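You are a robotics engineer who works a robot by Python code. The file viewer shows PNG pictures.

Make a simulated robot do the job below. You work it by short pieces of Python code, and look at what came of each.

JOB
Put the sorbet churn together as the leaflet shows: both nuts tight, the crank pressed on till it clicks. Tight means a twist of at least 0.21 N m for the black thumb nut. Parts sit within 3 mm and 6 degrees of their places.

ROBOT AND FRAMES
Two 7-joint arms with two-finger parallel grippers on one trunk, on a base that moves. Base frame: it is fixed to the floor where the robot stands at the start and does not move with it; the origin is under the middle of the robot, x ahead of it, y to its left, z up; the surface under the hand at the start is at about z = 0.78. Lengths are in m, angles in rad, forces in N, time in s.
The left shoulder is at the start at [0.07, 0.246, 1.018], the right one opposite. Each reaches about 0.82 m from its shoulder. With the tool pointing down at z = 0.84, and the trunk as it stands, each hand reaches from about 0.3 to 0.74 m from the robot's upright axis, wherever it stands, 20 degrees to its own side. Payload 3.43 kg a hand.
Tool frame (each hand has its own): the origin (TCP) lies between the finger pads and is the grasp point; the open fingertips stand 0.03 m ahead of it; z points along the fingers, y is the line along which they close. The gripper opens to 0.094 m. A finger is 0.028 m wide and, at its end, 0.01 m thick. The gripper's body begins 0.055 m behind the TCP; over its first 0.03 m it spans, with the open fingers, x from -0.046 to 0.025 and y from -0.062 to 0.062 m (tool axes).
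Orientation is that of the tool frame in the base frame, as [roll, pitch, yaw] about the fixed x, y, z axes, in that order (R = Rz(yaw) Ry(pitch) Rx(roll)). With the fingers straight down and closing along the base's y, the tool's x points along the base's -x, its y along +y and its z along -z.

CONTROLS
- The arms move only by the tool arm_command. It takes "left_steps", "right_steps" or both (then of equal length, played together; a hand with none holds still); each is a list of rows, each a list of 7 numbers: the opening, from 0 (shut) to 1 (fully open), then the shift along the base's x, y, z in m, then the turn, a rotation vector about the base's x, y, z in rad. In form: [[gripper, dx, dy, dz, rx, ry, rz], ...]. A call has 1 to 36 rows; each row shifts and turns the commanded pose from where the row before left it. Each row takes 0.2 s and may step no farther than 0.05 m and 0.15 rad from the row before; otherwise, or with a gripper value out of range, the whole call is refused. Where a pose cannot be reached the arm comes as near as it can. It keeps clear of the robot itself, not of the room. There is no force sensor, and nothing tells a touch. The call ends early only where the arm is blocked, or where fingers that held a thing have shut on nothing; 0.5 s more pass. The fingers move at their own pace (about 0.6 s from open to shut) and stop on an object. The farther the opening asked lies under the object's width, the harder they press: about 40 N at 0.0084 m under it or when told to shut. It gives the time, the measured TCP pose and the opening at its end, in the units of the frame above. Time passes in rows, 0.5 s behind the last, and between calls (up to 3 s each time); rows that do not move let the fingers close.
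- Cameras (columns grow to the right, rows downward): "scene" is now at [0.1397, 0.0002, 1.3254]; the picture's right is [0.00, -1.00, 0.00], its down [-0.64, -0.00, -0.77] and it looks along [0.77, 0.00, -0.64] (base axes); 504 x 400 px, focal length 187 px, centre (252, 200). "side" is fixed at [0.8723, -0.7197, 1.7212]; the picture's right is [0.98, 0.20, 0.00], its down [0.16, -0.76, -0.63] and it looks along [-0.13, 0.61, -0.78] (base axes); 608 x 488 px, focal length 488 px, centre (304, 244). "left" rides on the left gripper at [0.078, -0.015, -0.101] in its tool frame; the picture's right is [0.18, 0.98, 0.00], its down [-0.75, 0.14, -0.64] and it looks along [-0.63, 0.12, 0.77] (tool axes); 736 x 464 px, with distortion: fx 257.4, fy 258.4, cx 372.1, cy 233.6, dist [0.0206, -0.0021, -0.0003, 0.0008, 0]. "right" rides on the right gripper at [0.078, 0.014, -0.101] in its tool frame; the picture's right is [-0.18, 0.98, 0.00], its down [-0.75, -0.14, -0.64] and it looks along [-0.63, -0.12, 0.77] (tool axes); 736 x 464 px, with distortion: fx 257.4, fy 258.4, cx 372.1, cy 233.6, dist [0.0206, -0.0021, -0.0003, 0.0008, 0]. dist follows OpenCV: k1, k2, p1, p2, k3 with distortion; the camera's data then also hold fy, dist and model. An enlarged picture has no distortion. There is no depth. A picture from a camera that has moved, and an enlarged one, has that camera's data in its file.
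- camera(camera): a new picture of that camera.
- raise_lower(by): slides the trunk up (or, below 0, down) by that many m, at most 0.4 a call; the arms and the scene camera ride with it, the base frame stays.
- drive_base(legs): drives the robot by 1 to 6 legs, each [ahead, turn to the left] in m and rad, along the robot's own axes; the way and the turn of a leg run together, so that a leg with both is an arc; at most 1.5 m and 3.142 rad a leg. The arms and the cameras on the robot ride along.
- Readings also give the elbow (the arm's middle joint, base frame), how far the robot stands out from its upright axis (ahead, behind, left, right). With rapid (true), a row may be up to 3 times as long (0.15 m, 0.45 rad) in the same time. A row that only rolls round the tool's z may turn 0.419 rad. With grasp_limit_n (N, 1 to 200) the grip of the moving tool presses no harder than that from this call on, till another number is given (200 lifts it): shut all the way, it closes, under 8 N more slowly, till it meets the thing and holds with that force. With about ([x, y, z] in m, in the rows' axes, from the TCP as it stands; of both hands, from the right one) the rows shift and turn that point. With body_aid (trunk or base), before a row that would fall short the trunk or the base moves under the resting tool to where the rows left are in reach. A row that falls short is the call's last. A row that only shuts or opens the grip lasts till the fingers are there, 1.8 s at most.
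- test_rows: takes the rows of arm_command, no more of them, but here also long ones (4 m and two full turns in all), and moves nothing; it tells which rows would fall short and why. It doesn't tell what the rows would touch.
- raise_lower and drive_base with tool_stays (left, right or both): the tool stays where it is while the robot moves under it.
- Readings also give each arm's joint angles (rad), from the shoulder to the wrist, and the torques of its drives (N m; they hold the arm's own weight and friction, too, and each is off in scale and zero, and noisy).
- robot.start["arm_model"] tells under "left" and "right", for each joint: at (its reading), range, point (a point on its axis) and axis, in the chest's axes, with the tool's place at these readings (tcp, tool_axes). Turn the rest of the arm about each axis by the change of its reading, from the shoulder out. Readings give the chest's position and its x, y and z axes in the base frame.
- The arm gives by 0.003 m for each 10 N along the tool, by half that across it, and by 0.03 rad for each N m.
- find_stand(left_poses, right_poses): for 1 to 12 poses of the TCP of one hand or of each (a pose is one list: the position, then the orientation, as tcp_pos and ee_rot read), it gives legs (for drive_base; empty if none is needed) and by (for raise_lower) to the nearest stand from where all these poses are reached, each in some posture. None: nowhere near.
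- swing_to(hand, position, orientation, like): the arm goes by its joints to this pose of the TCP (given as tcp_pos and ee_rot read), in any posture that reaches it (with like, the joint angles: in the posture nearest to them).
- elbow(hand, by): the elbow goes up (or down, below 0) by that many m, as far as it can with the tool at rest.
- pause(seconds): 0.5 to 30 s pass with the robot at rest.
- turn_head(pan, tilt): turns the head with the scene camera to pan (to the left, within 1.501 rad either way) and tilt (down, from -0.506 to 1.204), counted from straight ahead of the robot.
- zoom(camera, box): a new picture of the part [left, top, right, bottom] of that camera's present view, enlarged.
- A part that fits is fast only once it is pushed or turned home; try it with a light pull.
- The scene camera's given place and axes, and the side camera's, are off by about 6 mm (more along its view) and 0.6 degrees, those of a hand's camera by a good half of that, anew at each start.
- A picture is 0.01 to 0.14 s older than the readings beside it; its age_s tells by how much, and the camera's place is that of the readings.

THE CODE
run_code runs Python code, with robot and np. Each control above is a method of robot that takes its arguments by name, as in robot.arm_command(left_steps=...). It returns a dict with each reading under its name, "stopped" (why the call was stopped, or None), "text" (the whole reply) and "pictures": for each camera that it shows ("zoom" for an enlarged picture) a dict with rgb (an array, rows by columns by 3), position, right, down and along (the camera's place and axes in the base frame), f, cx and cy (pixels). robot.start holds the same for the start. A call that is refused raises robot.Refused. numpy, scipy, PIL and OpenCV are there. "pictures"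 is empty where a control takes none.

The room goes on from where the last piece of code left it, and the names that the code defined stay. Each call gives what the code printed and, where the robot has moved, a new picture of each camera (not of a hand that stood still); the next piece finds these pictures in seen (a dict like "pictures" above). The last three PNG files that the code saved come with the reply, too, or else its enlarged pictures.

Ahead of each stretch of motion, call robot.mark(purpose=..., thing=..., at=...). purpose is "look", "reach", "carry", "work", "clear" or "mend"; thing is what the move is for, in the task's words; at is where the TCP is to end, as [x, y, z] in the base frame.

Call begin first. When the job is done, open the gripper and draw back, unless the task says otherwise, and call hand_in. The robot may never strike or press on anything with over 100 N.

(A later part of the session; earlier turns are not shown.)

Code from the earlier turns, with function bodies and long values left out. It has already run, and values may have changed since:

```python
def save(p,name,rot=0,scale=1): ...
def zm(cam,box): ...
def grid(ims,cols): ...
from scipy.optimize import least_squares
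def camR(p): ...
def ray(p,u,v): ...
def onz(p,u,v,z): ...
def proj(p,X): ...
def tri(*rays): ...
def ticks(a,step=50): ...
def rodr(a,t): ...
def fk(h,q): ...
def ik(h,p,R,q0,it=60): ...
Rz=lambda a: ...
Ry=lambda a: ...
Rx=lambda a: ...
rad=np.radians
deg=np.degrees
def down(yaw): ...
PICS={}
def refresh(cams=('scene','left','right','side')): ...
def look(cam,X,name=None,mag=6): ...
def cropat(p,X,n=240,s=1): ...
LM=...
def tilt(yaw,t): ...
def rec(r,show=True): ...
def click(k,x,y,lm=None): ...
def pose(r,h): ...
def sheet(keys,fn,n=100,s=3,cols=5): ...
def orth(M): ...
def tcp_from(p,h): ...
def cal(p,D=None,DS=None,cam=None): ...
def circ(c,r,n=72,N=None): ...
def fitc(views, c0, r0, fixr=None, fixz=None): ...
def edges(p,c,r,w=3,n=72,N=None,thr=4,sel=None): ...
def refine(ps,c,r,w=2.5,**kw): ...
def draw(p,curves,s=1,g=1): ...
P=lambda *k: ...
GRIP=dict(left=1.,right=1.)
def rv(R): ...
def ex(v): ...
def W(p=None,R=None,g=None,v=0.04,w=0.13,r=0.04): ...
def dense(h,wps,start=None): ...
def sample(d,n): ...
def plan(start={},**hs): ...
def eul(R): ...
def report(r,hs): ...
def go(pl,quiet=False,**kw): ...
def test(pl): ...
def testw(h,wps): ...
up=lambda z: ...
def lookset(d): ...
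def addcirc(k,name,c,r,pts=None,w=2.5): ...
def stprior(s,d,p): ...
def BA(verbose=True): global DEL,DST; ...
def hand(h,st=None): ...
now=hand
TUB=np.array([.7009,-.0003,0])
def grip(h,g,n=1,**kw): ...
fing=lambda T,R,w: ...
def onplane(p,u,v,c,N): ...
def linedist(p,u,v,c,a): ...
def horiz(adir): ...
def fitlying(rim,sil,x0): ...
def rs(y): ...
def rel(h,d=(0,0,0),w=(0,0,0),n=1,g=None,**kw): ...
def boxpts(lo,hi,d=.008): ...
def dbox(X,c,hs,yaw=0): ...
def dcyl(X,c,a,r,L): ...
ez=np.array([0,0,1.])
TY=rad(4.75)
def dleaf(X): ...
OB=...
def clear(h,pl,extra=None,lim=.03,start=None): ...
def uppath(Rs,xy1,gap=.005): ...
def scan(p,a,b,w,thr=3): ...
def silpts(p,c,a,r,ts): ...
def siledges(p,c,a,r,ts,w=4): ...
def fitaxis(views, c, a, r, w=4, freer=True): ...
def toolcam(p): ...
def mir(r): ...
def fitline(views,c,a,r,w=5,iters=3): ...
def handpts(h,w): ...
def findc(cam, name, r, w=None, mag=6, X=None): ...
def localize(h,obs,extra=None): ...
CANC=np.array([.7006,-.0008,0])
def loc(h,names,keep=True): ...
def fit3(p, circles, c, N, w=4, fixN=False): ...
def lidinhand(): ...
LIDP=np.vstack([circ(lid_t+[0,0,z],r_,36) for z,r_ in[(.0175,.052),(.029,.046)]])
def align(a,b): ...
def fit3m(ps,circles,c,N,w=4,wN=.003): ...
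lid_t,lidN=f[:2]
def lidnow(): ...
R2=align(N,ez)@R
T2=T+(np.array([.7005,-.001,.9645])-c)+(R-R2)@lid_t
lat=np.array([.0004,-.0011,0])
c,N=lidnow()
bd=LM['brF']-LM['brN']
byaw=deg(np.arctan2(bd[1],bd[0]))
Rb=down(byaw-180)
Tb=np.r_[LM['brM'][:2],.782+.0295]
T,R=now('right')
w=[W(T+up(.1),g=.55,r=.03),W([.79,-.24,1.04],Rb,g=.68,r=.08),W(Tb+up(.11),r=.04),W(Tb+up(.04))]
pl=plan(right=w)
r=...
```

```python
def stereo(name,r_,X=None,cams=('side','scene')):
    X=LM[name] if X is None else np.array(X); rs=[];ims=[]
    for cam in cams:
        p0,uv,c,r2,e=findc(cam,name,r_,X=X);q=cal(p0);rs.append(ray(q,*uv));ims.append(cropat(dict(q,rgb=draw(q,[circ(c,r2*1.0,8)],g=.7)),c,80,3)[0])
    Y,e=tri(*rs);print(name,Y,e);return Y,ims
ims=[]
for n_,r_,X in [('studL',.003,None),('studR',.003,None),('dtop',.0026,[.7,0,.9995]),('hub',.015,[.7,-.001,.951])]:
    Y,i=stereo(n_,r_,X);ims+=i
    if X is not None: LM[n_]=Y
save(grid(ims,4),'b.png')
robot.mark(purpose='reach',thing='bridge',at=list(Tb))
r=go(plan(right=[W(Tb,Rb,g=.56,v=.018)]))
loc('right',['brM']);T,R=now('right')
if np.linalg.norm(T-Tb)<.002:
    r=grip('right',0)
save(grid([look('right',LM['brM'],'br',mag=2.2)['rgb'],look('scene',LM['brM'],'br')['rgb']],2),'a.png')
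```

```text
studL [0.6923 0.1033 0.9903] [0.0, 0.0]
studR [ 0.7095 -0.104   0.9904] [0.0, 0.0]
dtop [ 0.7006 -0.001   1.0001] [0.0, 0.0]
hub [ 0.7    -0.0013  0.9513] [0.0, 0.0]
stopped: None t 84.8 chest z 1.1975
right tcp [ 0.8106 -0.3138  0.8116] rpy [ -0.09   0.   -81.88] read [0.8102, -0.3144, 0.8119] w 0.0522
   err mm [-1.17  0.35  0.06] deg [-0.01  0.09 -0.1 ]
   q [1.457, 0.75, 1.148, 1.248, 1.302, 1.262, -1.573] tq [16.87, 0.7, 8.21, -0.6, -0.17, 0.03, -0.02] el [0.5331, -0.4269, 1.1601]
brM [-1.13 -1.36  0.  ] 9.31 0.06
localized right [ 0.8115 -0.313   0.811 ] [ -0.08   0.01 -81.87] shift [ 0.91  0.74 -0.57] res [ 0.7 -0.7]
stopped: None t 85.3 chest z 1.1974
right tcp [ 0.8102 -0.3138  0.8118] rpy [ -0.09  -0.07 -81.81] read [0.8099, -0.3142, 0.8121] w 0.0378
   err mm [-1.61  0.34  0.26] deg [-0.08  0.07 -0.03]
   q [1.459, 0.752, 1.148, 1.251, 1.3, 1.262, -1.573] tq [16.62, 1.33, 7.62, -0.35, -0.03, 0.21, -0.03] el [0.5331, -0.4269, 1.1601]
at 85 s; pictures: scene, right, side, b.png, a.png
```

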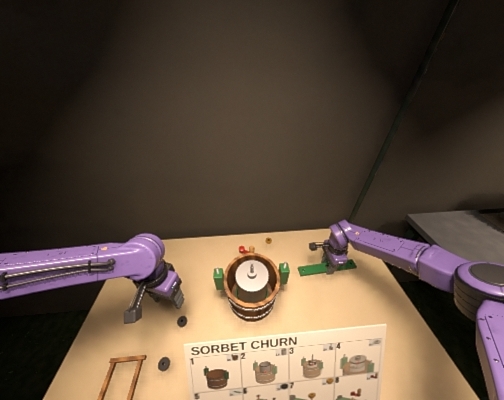

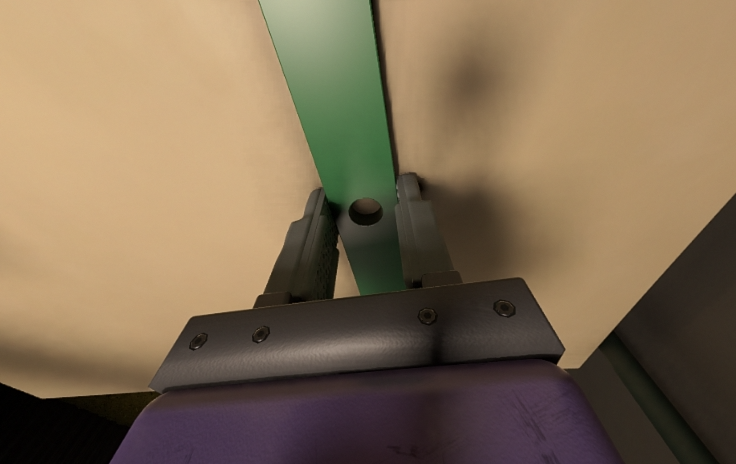

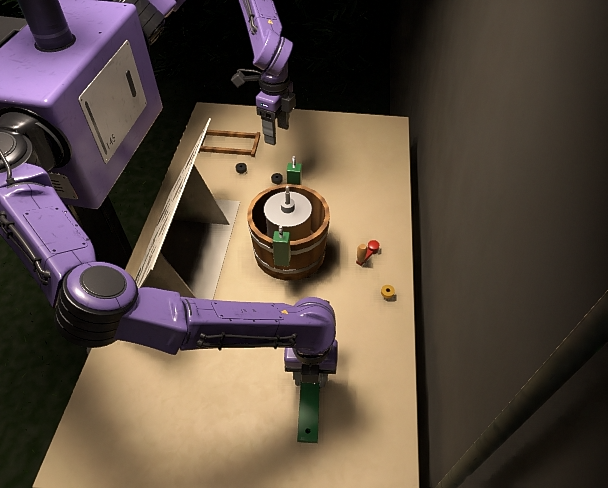

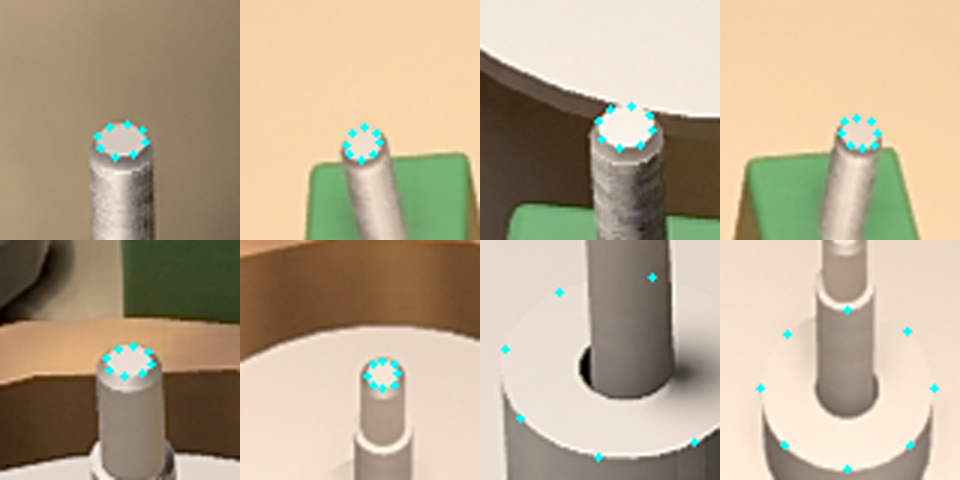

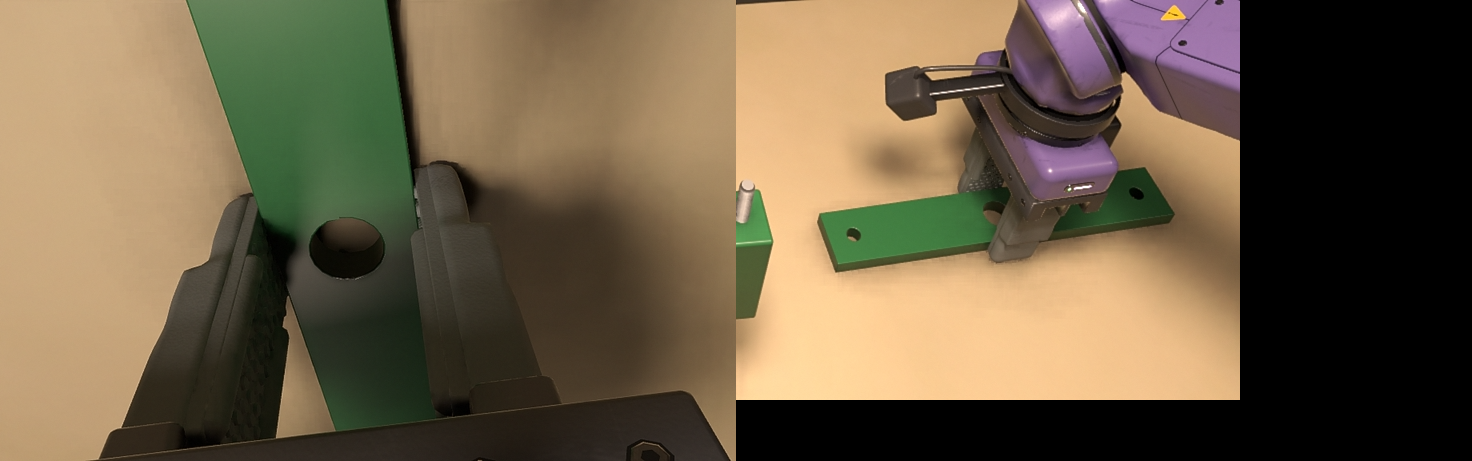

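```python
T,R=now('right'); br_t={k:R.T@(LM[k]-T) for k in('brF','brM','brN')}; print(br_t)
BRP=boxpts([-.122,-.019,.021],[.122,.019,.031])
sd_=LM['studL']-LM['studR'];tyaw=deg(np.arctan2(sd_[1],sd_[0]));R2=Rz(rad(tyaw-byaw))@R
T2=TUB+up(1.007)-R2@br_t['brM']
pl=plan(right=[W(T+up(.04),r=.03),W([.79,-.29,1.06],R2,r=.07),W(T2+up(.032),r=.02),W(T2,v=.015)]);clear('right',pl,extra=BRP)
t=robot.test_rows(**pl)['text'];print(t)
```

```text
{'brF': array([0.1034, 0.0015, 0.0215]), 'brM': array([-0.0005,  0.0016,  0.0216]), 'brN': array([-0.1045,  0.0017,  0.0217])}
clear: {('fing', 'table'): (0.0086, 0), ('held', 'table'): (0.0075, 0), ('held', 'shaft'): (-0.0011, 16), ('fing', 'shaft'): (-0.0014, 16), ('held', 'posts'): (0.0075, 16)}
every row is in reach
at 85 s; pictures: scene, side
```

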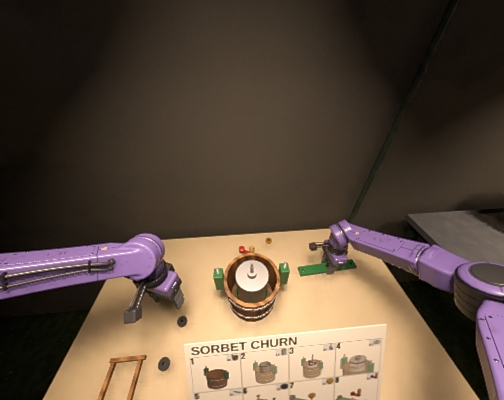

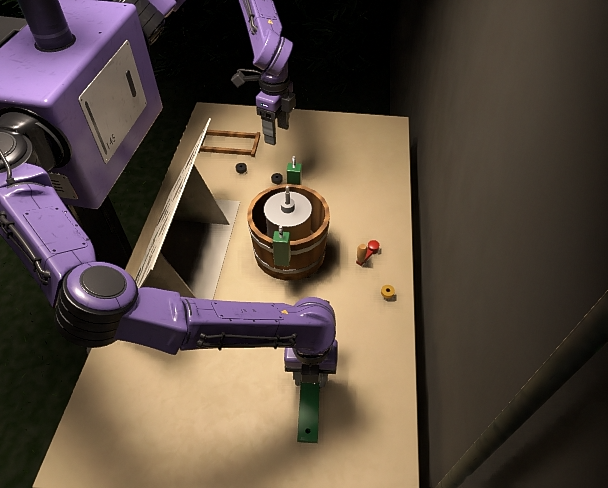

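```python
robot.mark(purpose='carry',thing='bridge',at=list(T2-up(.037)))
r=go(pl)
def brnow():
    T,R=now('right');ims=[];o=[]
    for k,s in(('brF',1),('brN',-1)):
        Y,i=stereo(k+'2',.0048,T+R@[s*.104,0,.0215]);ims+=i;o.append(Y)
    print('off L',(o[0]-LM['studL'])*1e3,'off R',(o[1]-LM['studR'])*1e3)
    save(grid(ims,4),'b.png');save(grid([look('side',T-up(.04),'br',mag=4)['rgb'],look('scene',T-up(.04),'br',mag=5)['rgb']],2),'a.png');return o
hF,hN=brnow()
```

```text
stopped: None t 89.2 chest z 1.1967
right tcp [ 0.701  -0.0008  1.0273] rpy [ -0.27  -0.1  -84.94] read [0.6998, -0.0013, 1.0278] w 0.0378
   err mm [ 1.73 -0.92 -1.3 ] deg [-0.04  0.18  0.36]
   q [1.822, 0.323, 1.36, 1.679, 1.279, 1.707, -0.873] tq [16.31, 1.85, 10.09, -1.45, -0.13, 0.06, -0.05] el [0.5867, -0.3111, 1.2636]
brF2 [0.6945 0.1047 1.005 ] [0.0029, 0.0029]
brN2 [ 0.7095 -0.1047  1.0061] [0.0, 0.0]
off L [ 2.2644  1.4152 14.7381] off R [ 0.0437 -0.8061 15.801 ]
at 89 s; pictures: scene, right, side, b.png, a.png
```

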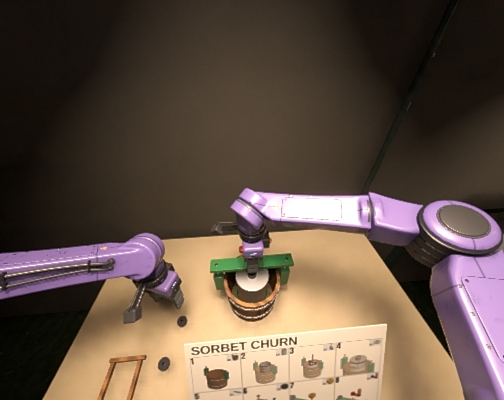

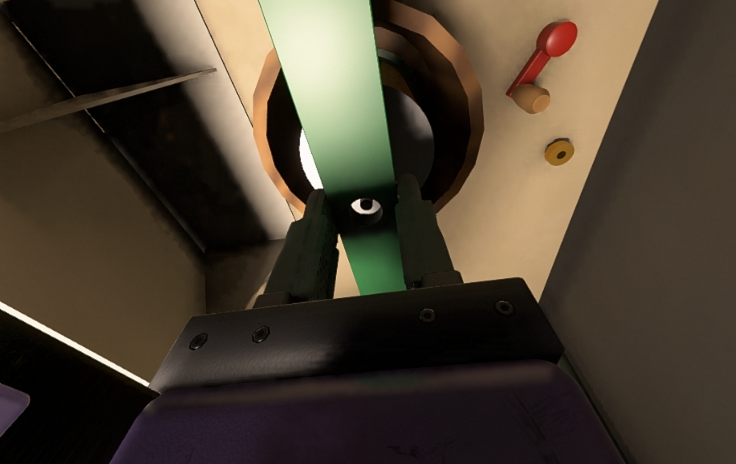

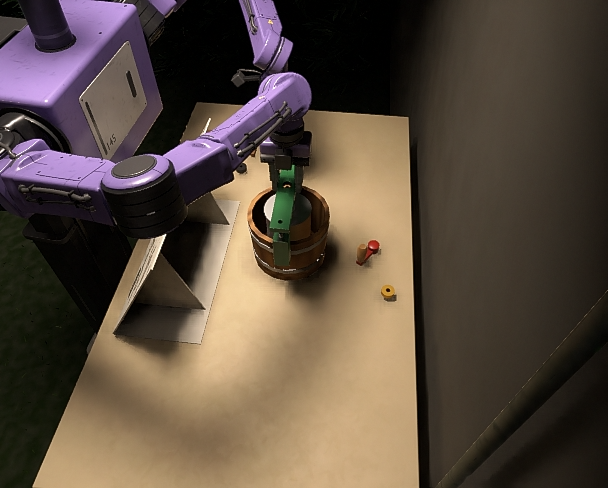

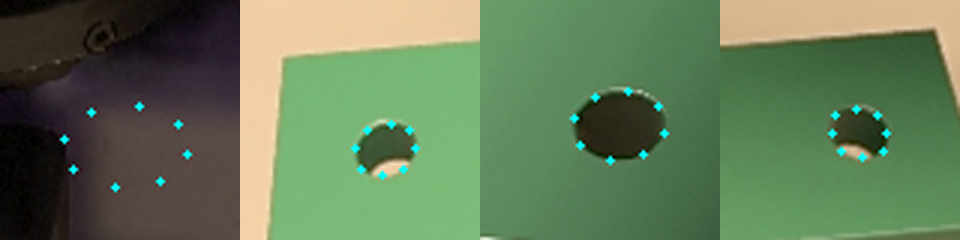

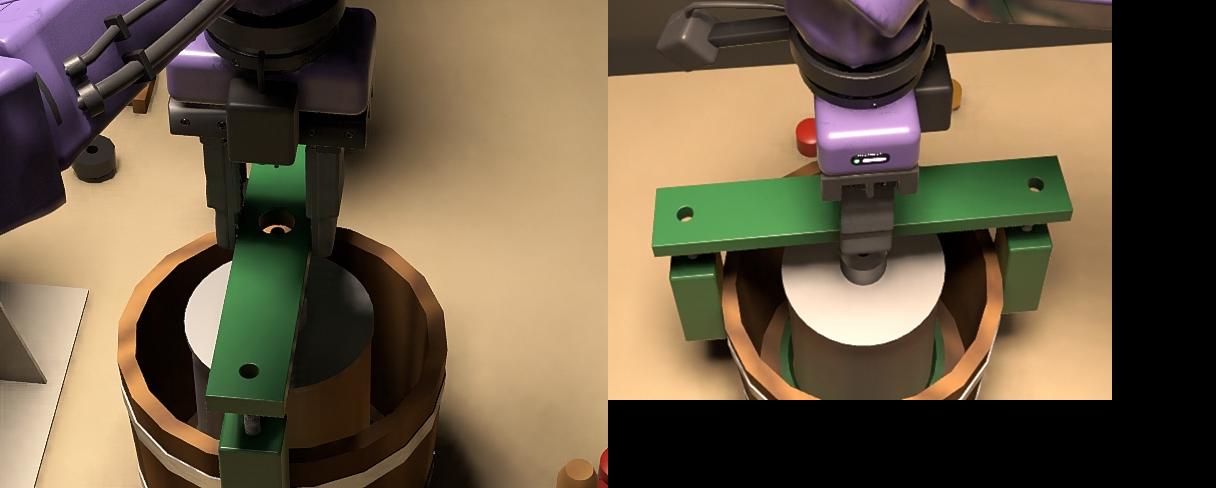

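```python
def brnow():
    T,R=now('right')
    hN,ims=stereo('brN2',.0048,T+R@[-.104,0,.0215])
    p0,uv,c,r2,e=findc('scene','brF2',.0048,X=np.r_[(T+R@[.104,0,.0215])[:2],hN[2]])
    o,d=ray(cal(p0),*uv);ts=np.linspace(.55,.7,3001);X=o+ts[:,None]*d;X=X[np.abs(X[:,2]-hN[2])<.01];hF=X[np.abs(np.linalg.norm(X-hN,axis=1)-.2079).argmin()]
    print('off L (same z)',((c-LM['studL'])*1e3).round(2),'(by spacing)',((hF-LM['studL'])*1e3).round(2),'off R',((hN-LM['studR'])*1e3).round(2))
    save(grid([look('side',T-up(.04),'br',mag=4)['rgb'],look('scene',T-up(.04),'br',mag=5)['rgb']],2),'a.png');return c,hN
hF,hN=brnow()
```

```text
brN2 [ 0.7095 -0.1047  1.0061] [0.0, 0.0]
off L (same z) [-1.09 -0.78 15.78] (by spacing) [-1.28 -0.85 16.1 ] off R [ 0.04 -0.78 15.78]
at 89 s; pictures: a.png
```

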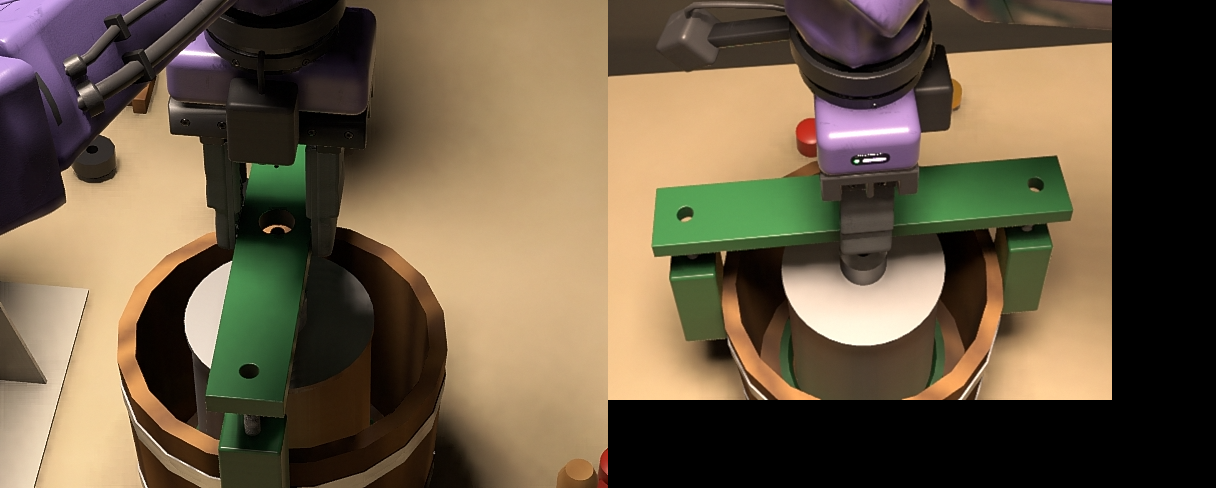

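```python
T,R=now('right');lat=np.array([.0004,.0006,0])
robot.mark(purpose='carry',thing='bridge',at=list(T+lat-up(.036)))
r=go(plan(right=[W(T+lat-up(.002),Rz(-.005)@R,v=.003,r=.001),W(T+lat-up(.011),v=.005)]))
hF,hN=brnow()
```

```text
stopped: None t 90.5 chest z 1.1967
right tcp [0.7024 0.0014 1.0175] rpy [ -0.32   0.05 -85.27] read [0.7013, 0.0017, 1.0174] w 0.0378
   err mm [0.91 1.59 1.11] deg [ 0.14  0.07 -0.05]
   q [1.803, 0.318, 1.351, 1.67, 1.271, 1.689, -0.86] tq [16.58, 1.47, 10.29, -1.83, -0.12, 0.04, -0.07] el [0.5879, -0.3132, 1.2558]
brN2 [ 0.7101 -0.1037  0.9964] [0.0001, 0.0001]
off L (same z) [1.14 0.26 6.05] (by spacing) [1.35 0.33 5.71] off R [0.63 0.23 6.05]
at 90 s; pictures: scene, right, side, a.png
```

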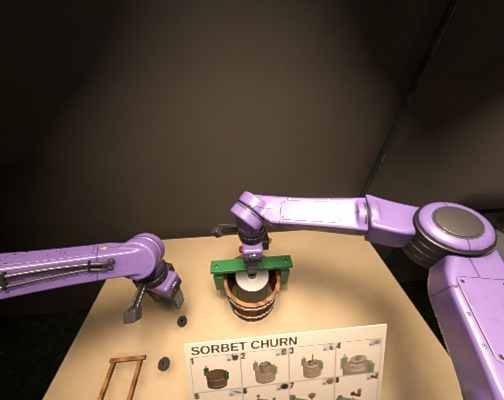

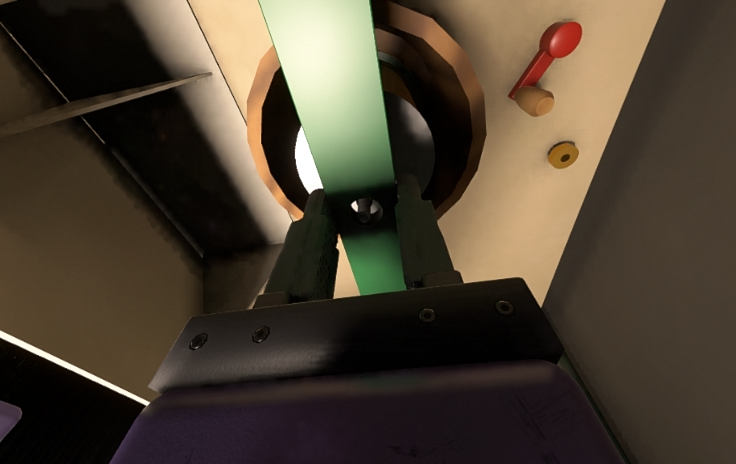

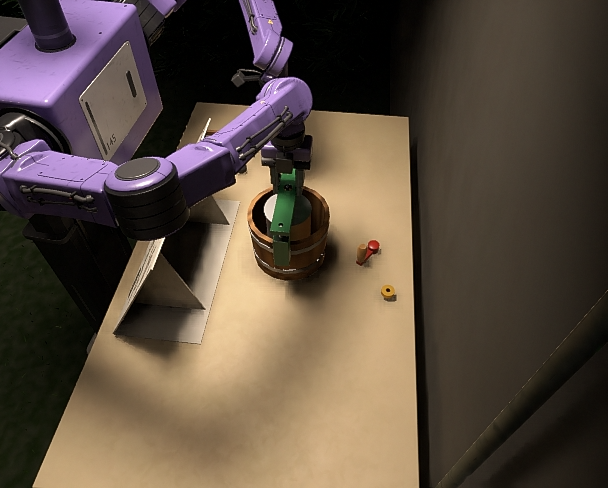

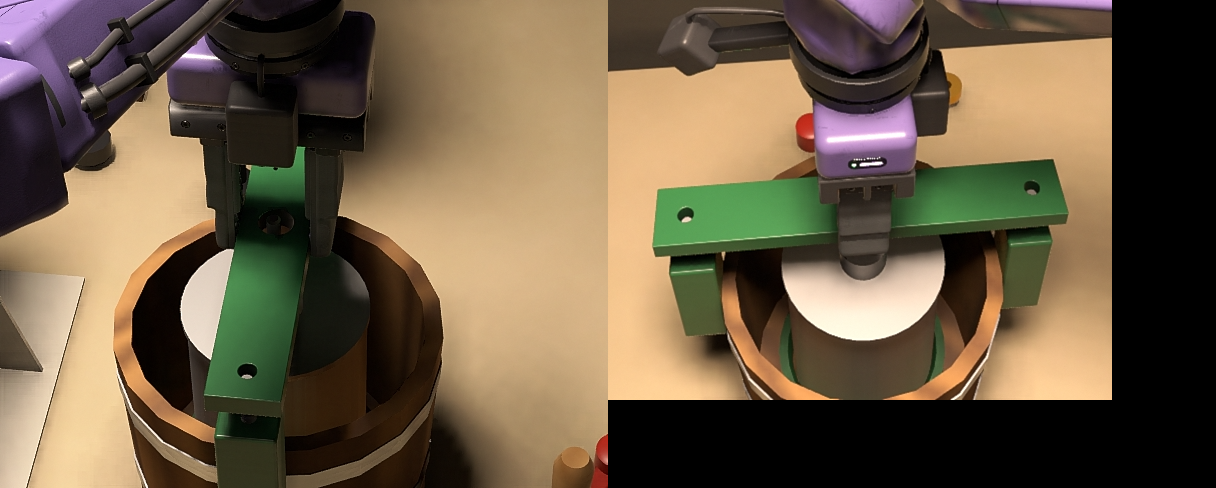

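```python
T,R=now('right');lat=np.array([-.0007,-.0002,0])
robot.mark(purpose='carry',thing='bridge',at=list(T+lat-up(.0265)))
r=go(plan(right=[W(T+lat-up(.005),Rz(.001)@R,v=.006,r=.001),W(T+lat-up(.0262),v=.007)]))
T,R=now('right');loc('right',['bush']);T,R=now('right');print('bridge top',T+R@[0,0,.0215])
save(grid([look('side',LM['studR']-up(.02),'br')['rgb'],look('scene',T-up(.03),'br',mag=5.5)['rgb']],2),'a.png',scale=1.5)
```

```text
stopped: None t 91.9 chest z 1.1965
right tcp [0.7015 0.0003 0.9937] rpy [ -0.15  -0.03 -85.38] read [0.7007, 0.0004, 0.9945] w 0.0378
   err mm [-0.17 -0.95  2.43] deg [-0.06 -0.18 -0.17]
   q [1.761, 0.312, 1.328, 1.672, 1.246, 1.646, -0.831] tq [13.81, 0.65, 8.23, -0.87, 0.17, 0.1, -0.1] el [0.5907, -0.3098, 1.2456]
bush [ 1.17 -0.91  0.  ] 5.33 0.005
localized right [0.7011 0.0006 0.9932] [ -0.19   0.   -85.37] shift [-0.41  0.34 -0.49] res [-0.2 -0.3]
bridge top [0.701  0.0006 0.9717]
at 92 s; pictures: scene, right, side, a.png
```

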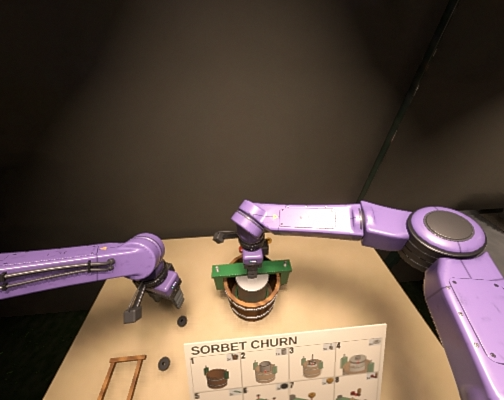

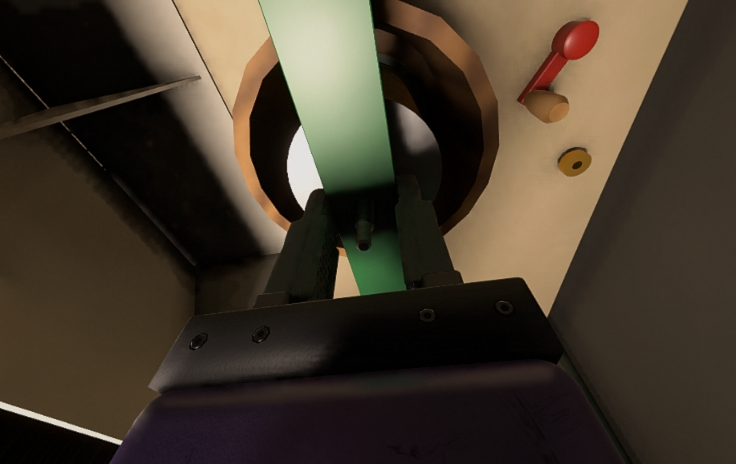

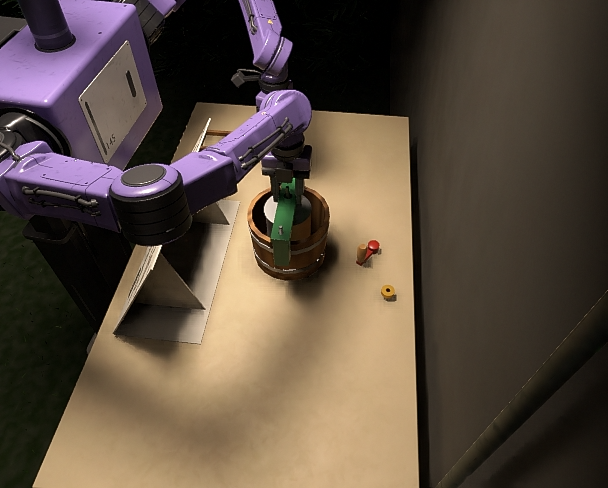

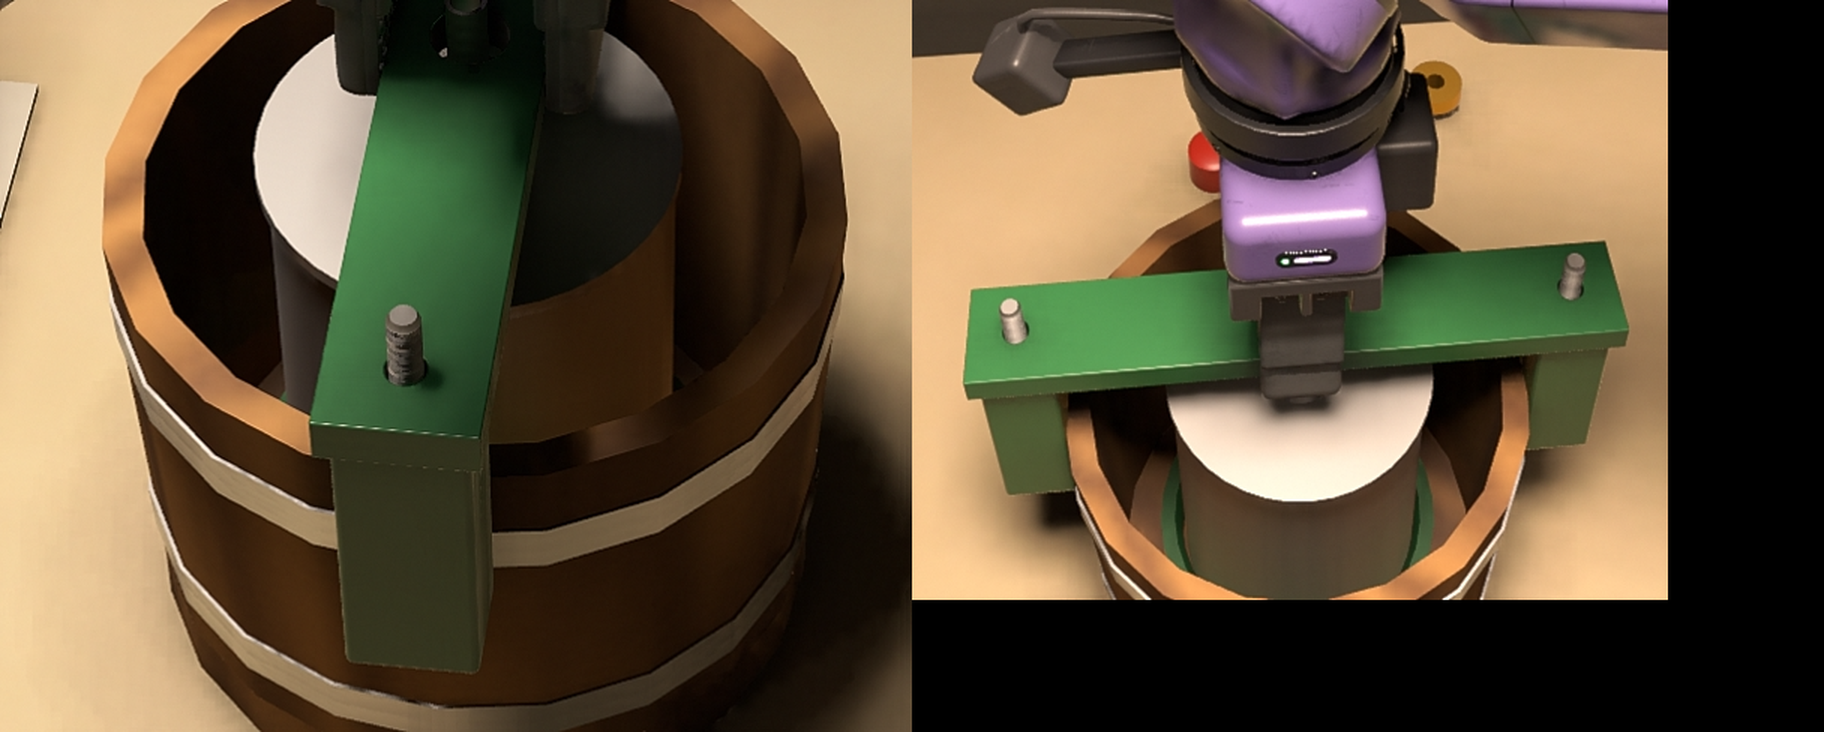

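```python
def poly(c,R_,ph,n=12,k=4):
    t=np.arange(n+1)*2*np.pi/n+ph;V=np.c_[np.cos(t),np.sin(t),0*t]*R_+c
    return np.vstack([V[i]+(V[i+1]-V[i])*s for i in range(n) for s in np.arange(k)/k])
def nutphase(p,c,w=None):
    w=w or .0013*p['f']/np.linalg.norm(c-p['position'])
    X=np.array([onz(p,u,v,c[2])-c for u,v in edges(p,c,.0163,w,n=180,thr=3)])
    def res(x):
        Y=X[:,:2]-x[:2];th=(np.arctan2(Y[:,1],Y[:,0])-x[3]+np.pi/12)%(np.pi/6)-np.pi/12
        return (np.linalg.norm(Y,axis=1)*np.cos(th)-x[2])*1e3
    s=min([least_squares(res,[0,0,.016,ph],x_scale=[1e-3]*3+[.05],loss='cauchy',f_scale=.08) for ph in rad([0,7.5,15,22.5])],key=lambda s:s.cost)
    return deg(s.x[3])%30,s.x[2],s.x[:2],float(np.median(np.abs(s.fun)))
p2=cal(look('left',LM['nut2'],'nut2',mag=6));print(nutphase(P(2,'left','nut2'),LM['nut2']),nutphase(P(0,'side','nut2'),LM['nut2']))
print(nutphase(P(2,'left','nut1'),LM['nut1']),nutphase(P(0,'side','nut1'),LM['nut1']))
ks=[k for k in PICS if k[1]=='left' and k[2] in('nut1','nut2') and 15<k[0]<24];print(ks)
ims=[]
for k in ks[:3]:
    c=LM[k[2]];ims.append(draw(P(*k),[circ(c,.0163,24),circ(c-up(.012),.0163,24),circ(c-up(.0165),.012,24)],g=.6))
save(grid(ims+[draw(p2,[],g=.6)],2),'a.png')
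```

```text
(np.float64(29.06709544613273), np.float64(0.015459270022866914), array([-0.0001, -0.0001]), 0.02036502917108097) (np.float64(29.150119540525118), np.float64(0.015451444125318979), array([ 0.0002, -0.0003]), 0.08671196763488082)
(np.float64(11.039641168773404), np.float64(0.01543902014259883), array([ 0.0001, -0.    ]), 0.018494768885483903) (np.float64(10.974092904001795), np.float64(0.015427853060763427), array([ 0.0001, -0.0003]), 0.08042906011281742)
[(20, 'left', 'nut1'), (20, 'left', 'nut2'), (21, 'left', 'nut1'), (22, 'left', 'nut1')]
at 92 s; pictures: a.png
```

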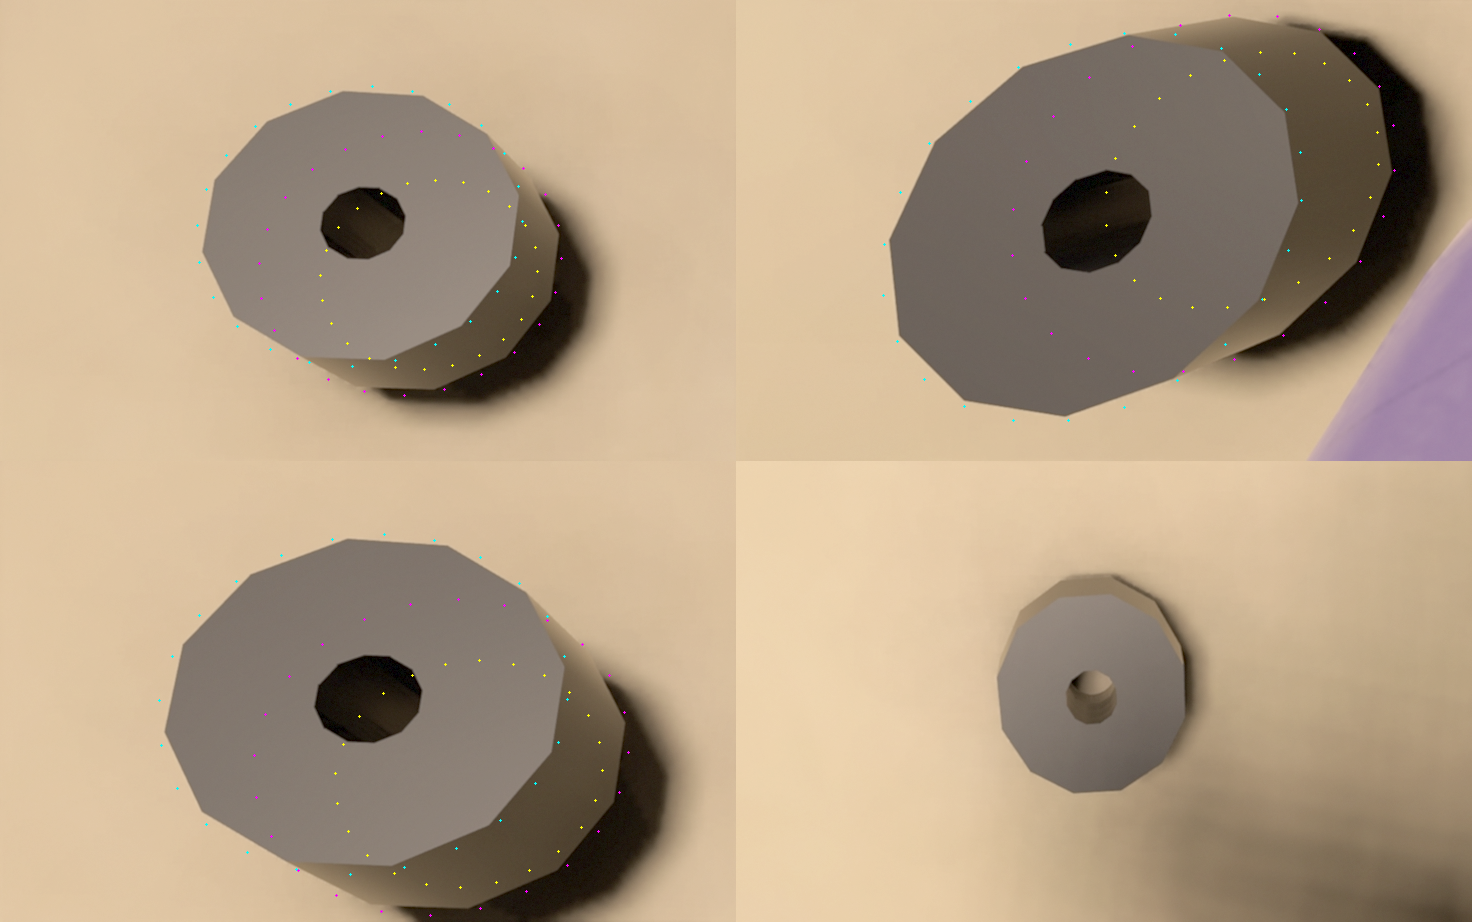

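```python
OB['bridge']=lambda X:dbox(X,TUB+up(.966),[.019,.122,.005],TY)
OB['bush']=lambda X:dcyl(X,np.r_[LM['bush'][:2],.78],ez,.015,.019)
Rn=down(29.1);Tn=np.r_[LM['nut2'][:2],.814]
testw('left',[W(Tn+up(.04),Rn),W(Tn),W([.63,.22,1.04],down(60)),W(LM['studL']+up(.05),down(85)),W(LM['studL']+up(.02)),W(R=down(-30)),W(R=down(-150)),W(R=down(-245))])
T,R=now('right');GRIP['right']=.6
pl=plan(right=[W(T+up(.075),g=.6,r=.025),W([.82,-.2,1.03],tilt(-50,10),r=.06),W([.87,-.27,.89],tilt(-20,15))],left=[W(Tn+up(.1),down(15),r=.03),W(Tn+up(.035),Rn,g=.5)])
test(pl);clear('right',pl);clear('left',pl)
```

```text
left hand would fall short: row 4, 5, 6 (row 4: the arm would meet the other arm; short by 0.033 m and 0.122 rad; another posture of the arm reaches the last pose; with body_aid the robot looks for a place from which the rows are in reach)
14 rows: every row is in reach
clear: {('fing', 'shaft'): (0.0227, 1), ('fing', 'bridge'): (0.009, 0), ('fing', 'posts'): (0.03, 5)}
clear: {('fing', 'nut2'): (0.0233, 13)}
at 92 s; pictures: scene, side
```

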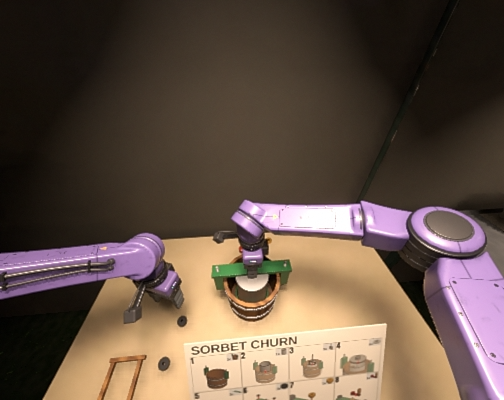

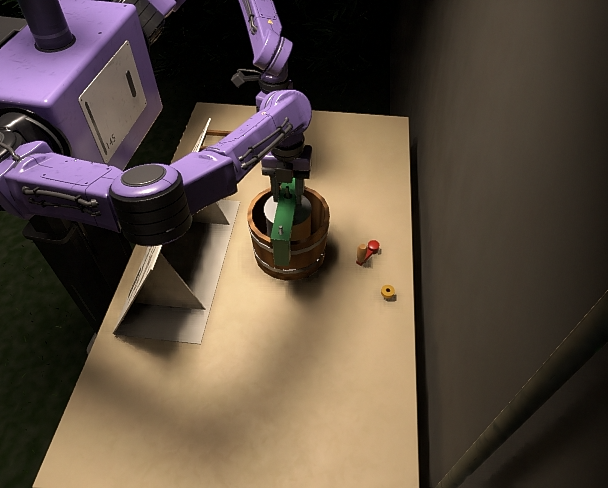

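```python
robot.mark(purpose='clear',thing='bridge',at=list(T+up(.075)))
r=grip('right',.6,quiet=True);print(r['right_gripper_width'])
T,R=now('right')
pl=plan(right=[W(T+up(.08),g=.6,r=.025),W([.82,-.2,1.04],tilt(-50,10),r=.06),W([.88,-.29,.88],tilt(-20,15))],left=[W(Tn+up(.1),down(15),r=.03),W(Tn+up(.035),Rn,g=.5)])
if r['right_gripper_width']>.05:
    robot.mark(purpose='reach',thing='black thumb nut',at=list(Tn))
    r=go(pl)
    testw('left',[W(Tn),W([.63,.22,1.04],down(60)),W(LM['studL']+up(.05),down(85)),W(LM['studL']+up(.02)),W(R=down(-30)),W(R=down(-150)),W(R=down(-245))])
    for n_ in('studL','studR'): stereo(n_,.003)
    stereo('dtop',.0026)
    loc('left',['nut2'])
    save(grid([look('side',LM['dtop']-up(.02),'br',mag=5)['rgb'],look('scene',LM['dtop']-up(.03),'br',mag=5.5)['rgb']],2),'a.png',scale=1.3)
```

```text
0.0567
stopped: None t 96.1 chest z 1.1964
right tcp [ 0.8791 -0.289   0.8797] rpy [ -0.07 -15.11 -19.75] read [0.8786, -0.2885, 0.8805] w 0.0567
   err mm [-0.88  1.05 -0.33] deg [-0.1  -0.09  0.23]
   q [1.625, 0.663, 1.073, 1.262, 1.206, 1.162, -2.454] tq [18.6, 0.64, 8.16, -1.16, -0.39, -0.08, -0.03] el [0.552, -0.4089, 1.1964]
left tcp [0.6154 0.2334 0.8465] rpy [ 0.21  0.16 28.99] read [0.6153, 0.2338, 0.846] w 0.047
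   err mm [ 0.94  1.67 -2.48] deg [ 0.11  0.24 -0.11]
   q [2.005, 0.888, 0.552, 2.18, -1.463, -1.021, 1.995] tq [11.09, -1.84, 4.96, 0.81, -0.08, -0.04, -0.12] el [0.501, 0.4558, 1.2549]
every row is in reach
studL [0.6924 0.1034 0.9903] [0.0001, 0.0001]
studR [ 0.7095 -0.104   0.9904] [0.0001, 0.0001]
dtop [ 0.7005 -0.001   1.0001] [0.0, 0.0]
nut2 [0.   0.88 0.  ] 4.23 0.031
localized left [0.6155 0.2327 0.8463] [ 0.2   0.16 28.99] shift [ 0.07 -0.68 -0.2 ] res [-0.4 -0.3]
at 96 s; pictures: scene, right, left, side, a.png
```

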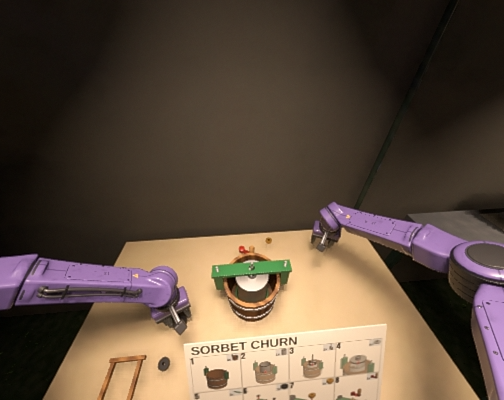

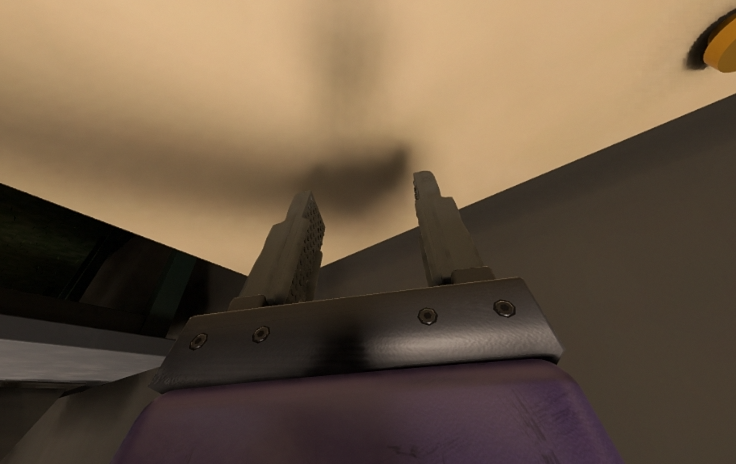

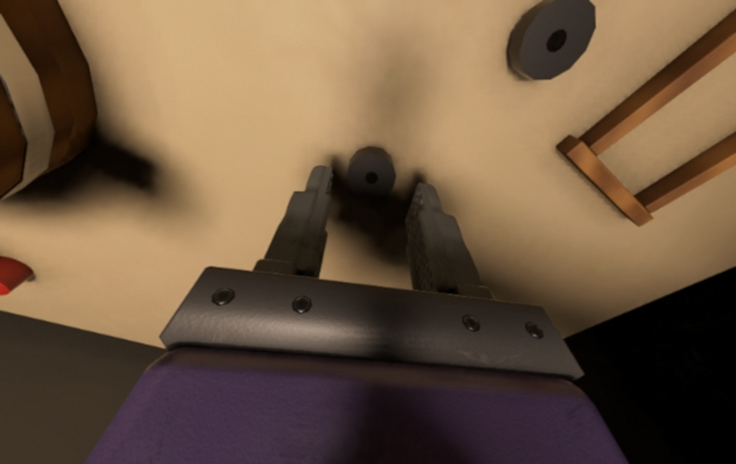

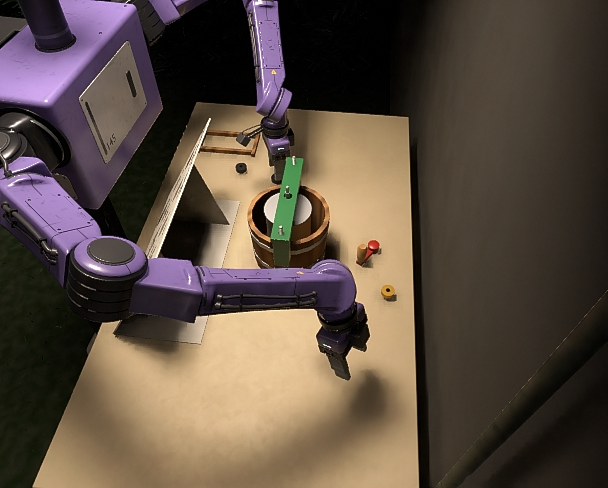

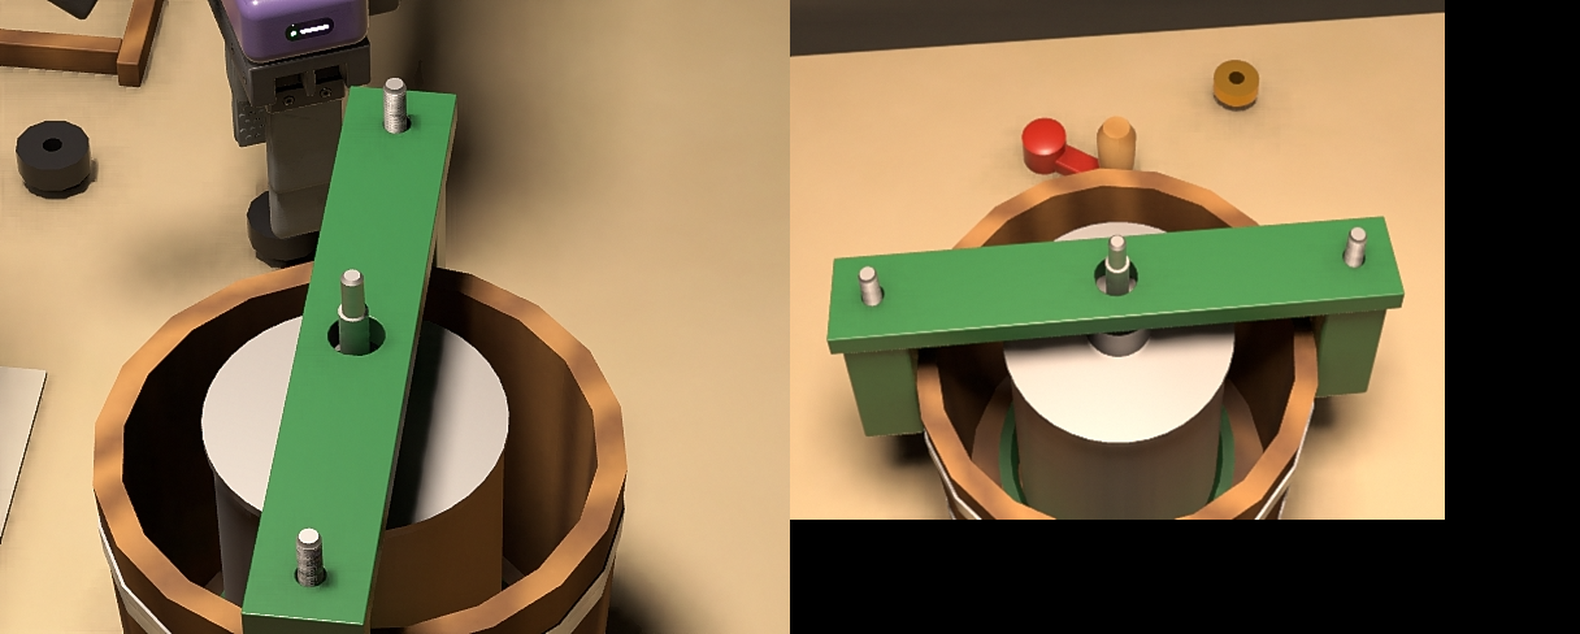

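```python
T,R=now('left');tg=Tn+(T-Tn)*[.3,.3,0]
robot.mark(purpose='reach',thing='black thumb nut',at=list(Tn))
r=go(plan(left=[W(tg,Rn,g=.46,v=.016)]))
loc('left',['nut2']);T,R=now('left');print(R.T@(LM['nut2']-T))
def nutinhand(z=.0175,show=True):
    T,R=now('left');p=toolcam(look('left',T+R@[0,0,z+.004],'nuth',mag=5))
    c,r_,e=refine([p],np.array([0,0,z]),.0042,w=9,fixz=z);c,r_,e=refine([p],c,r_,w=3,fixz=z)
    c2,_,e2=refine([p],c,r_,w=3,fixr=.00422)
    if show: save(draw(p,[circ(c,r_,12),circ(c,.016,12)],g=.5),'a.png')
    print('nut in hand',c,r_,e,'by size',c2);return c,c2
if np.linalg.norm(T-Tn)<.0025:
    r=grip('left',0); nut_t,_=nutinhand(T[2]-LM['nut2'][2])
```

```text
stopped: None t 97.0 chest z 1.1973
left tcp [0.6143 0.2318 0.8149] rpy [ 0.05 -0.29 29.  ] read [0.6136, 0.232, 0.815] w 0.0443
   err mm [-0.5  -0.22  0.85] deg [ 0.18 -0.23 -0.1 ]
   q [1.89, 0.85, 0.567, 2.126, -1.571, -0.96, 2.033] tq [10.42, -1.56, 4.51, 0.72, -0.11, 0.02, -0.05] el [0.5149, 0.4508, 1.2381]
nut2 [-0.25  0.99  0.  ] 4.15 0.032
localized left [0.6146 0.231  0.8147] [ 0.03 -0.28 28.99] shift [ 0.3  -0.75 -0.17] res [-0.6 -0.2]
[-0.0001  0.0006  0.018 ]
stopped: None t 97.8 chest z 1.1973
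left tcp [0.6142 0.2322 0.8146] rpy [-0.1  -0.31 28.98] read [0.6142, 0.2327, 0.8145] w 0.0301
   err mm [-0.56  0.22  0.65] deg [ 0.06 -0.32 -0.12]
   q [1.888, 0.853, 0.565, 2.124, -1.574, -0.955, 2.03] tq [11.29, -2.05, 4.77, 0.88, 0.01, -0.06, -0.05] el [0.513, 0.4539, 1.2386]
nut in hand [-0.0008  0.0002  0.018 ] 0.004348552312246485 0.03210788251497079 by size [ 0.0022 -0.0003  0.0134]
at 98 s; pictures: scene, left, side, a.png
```

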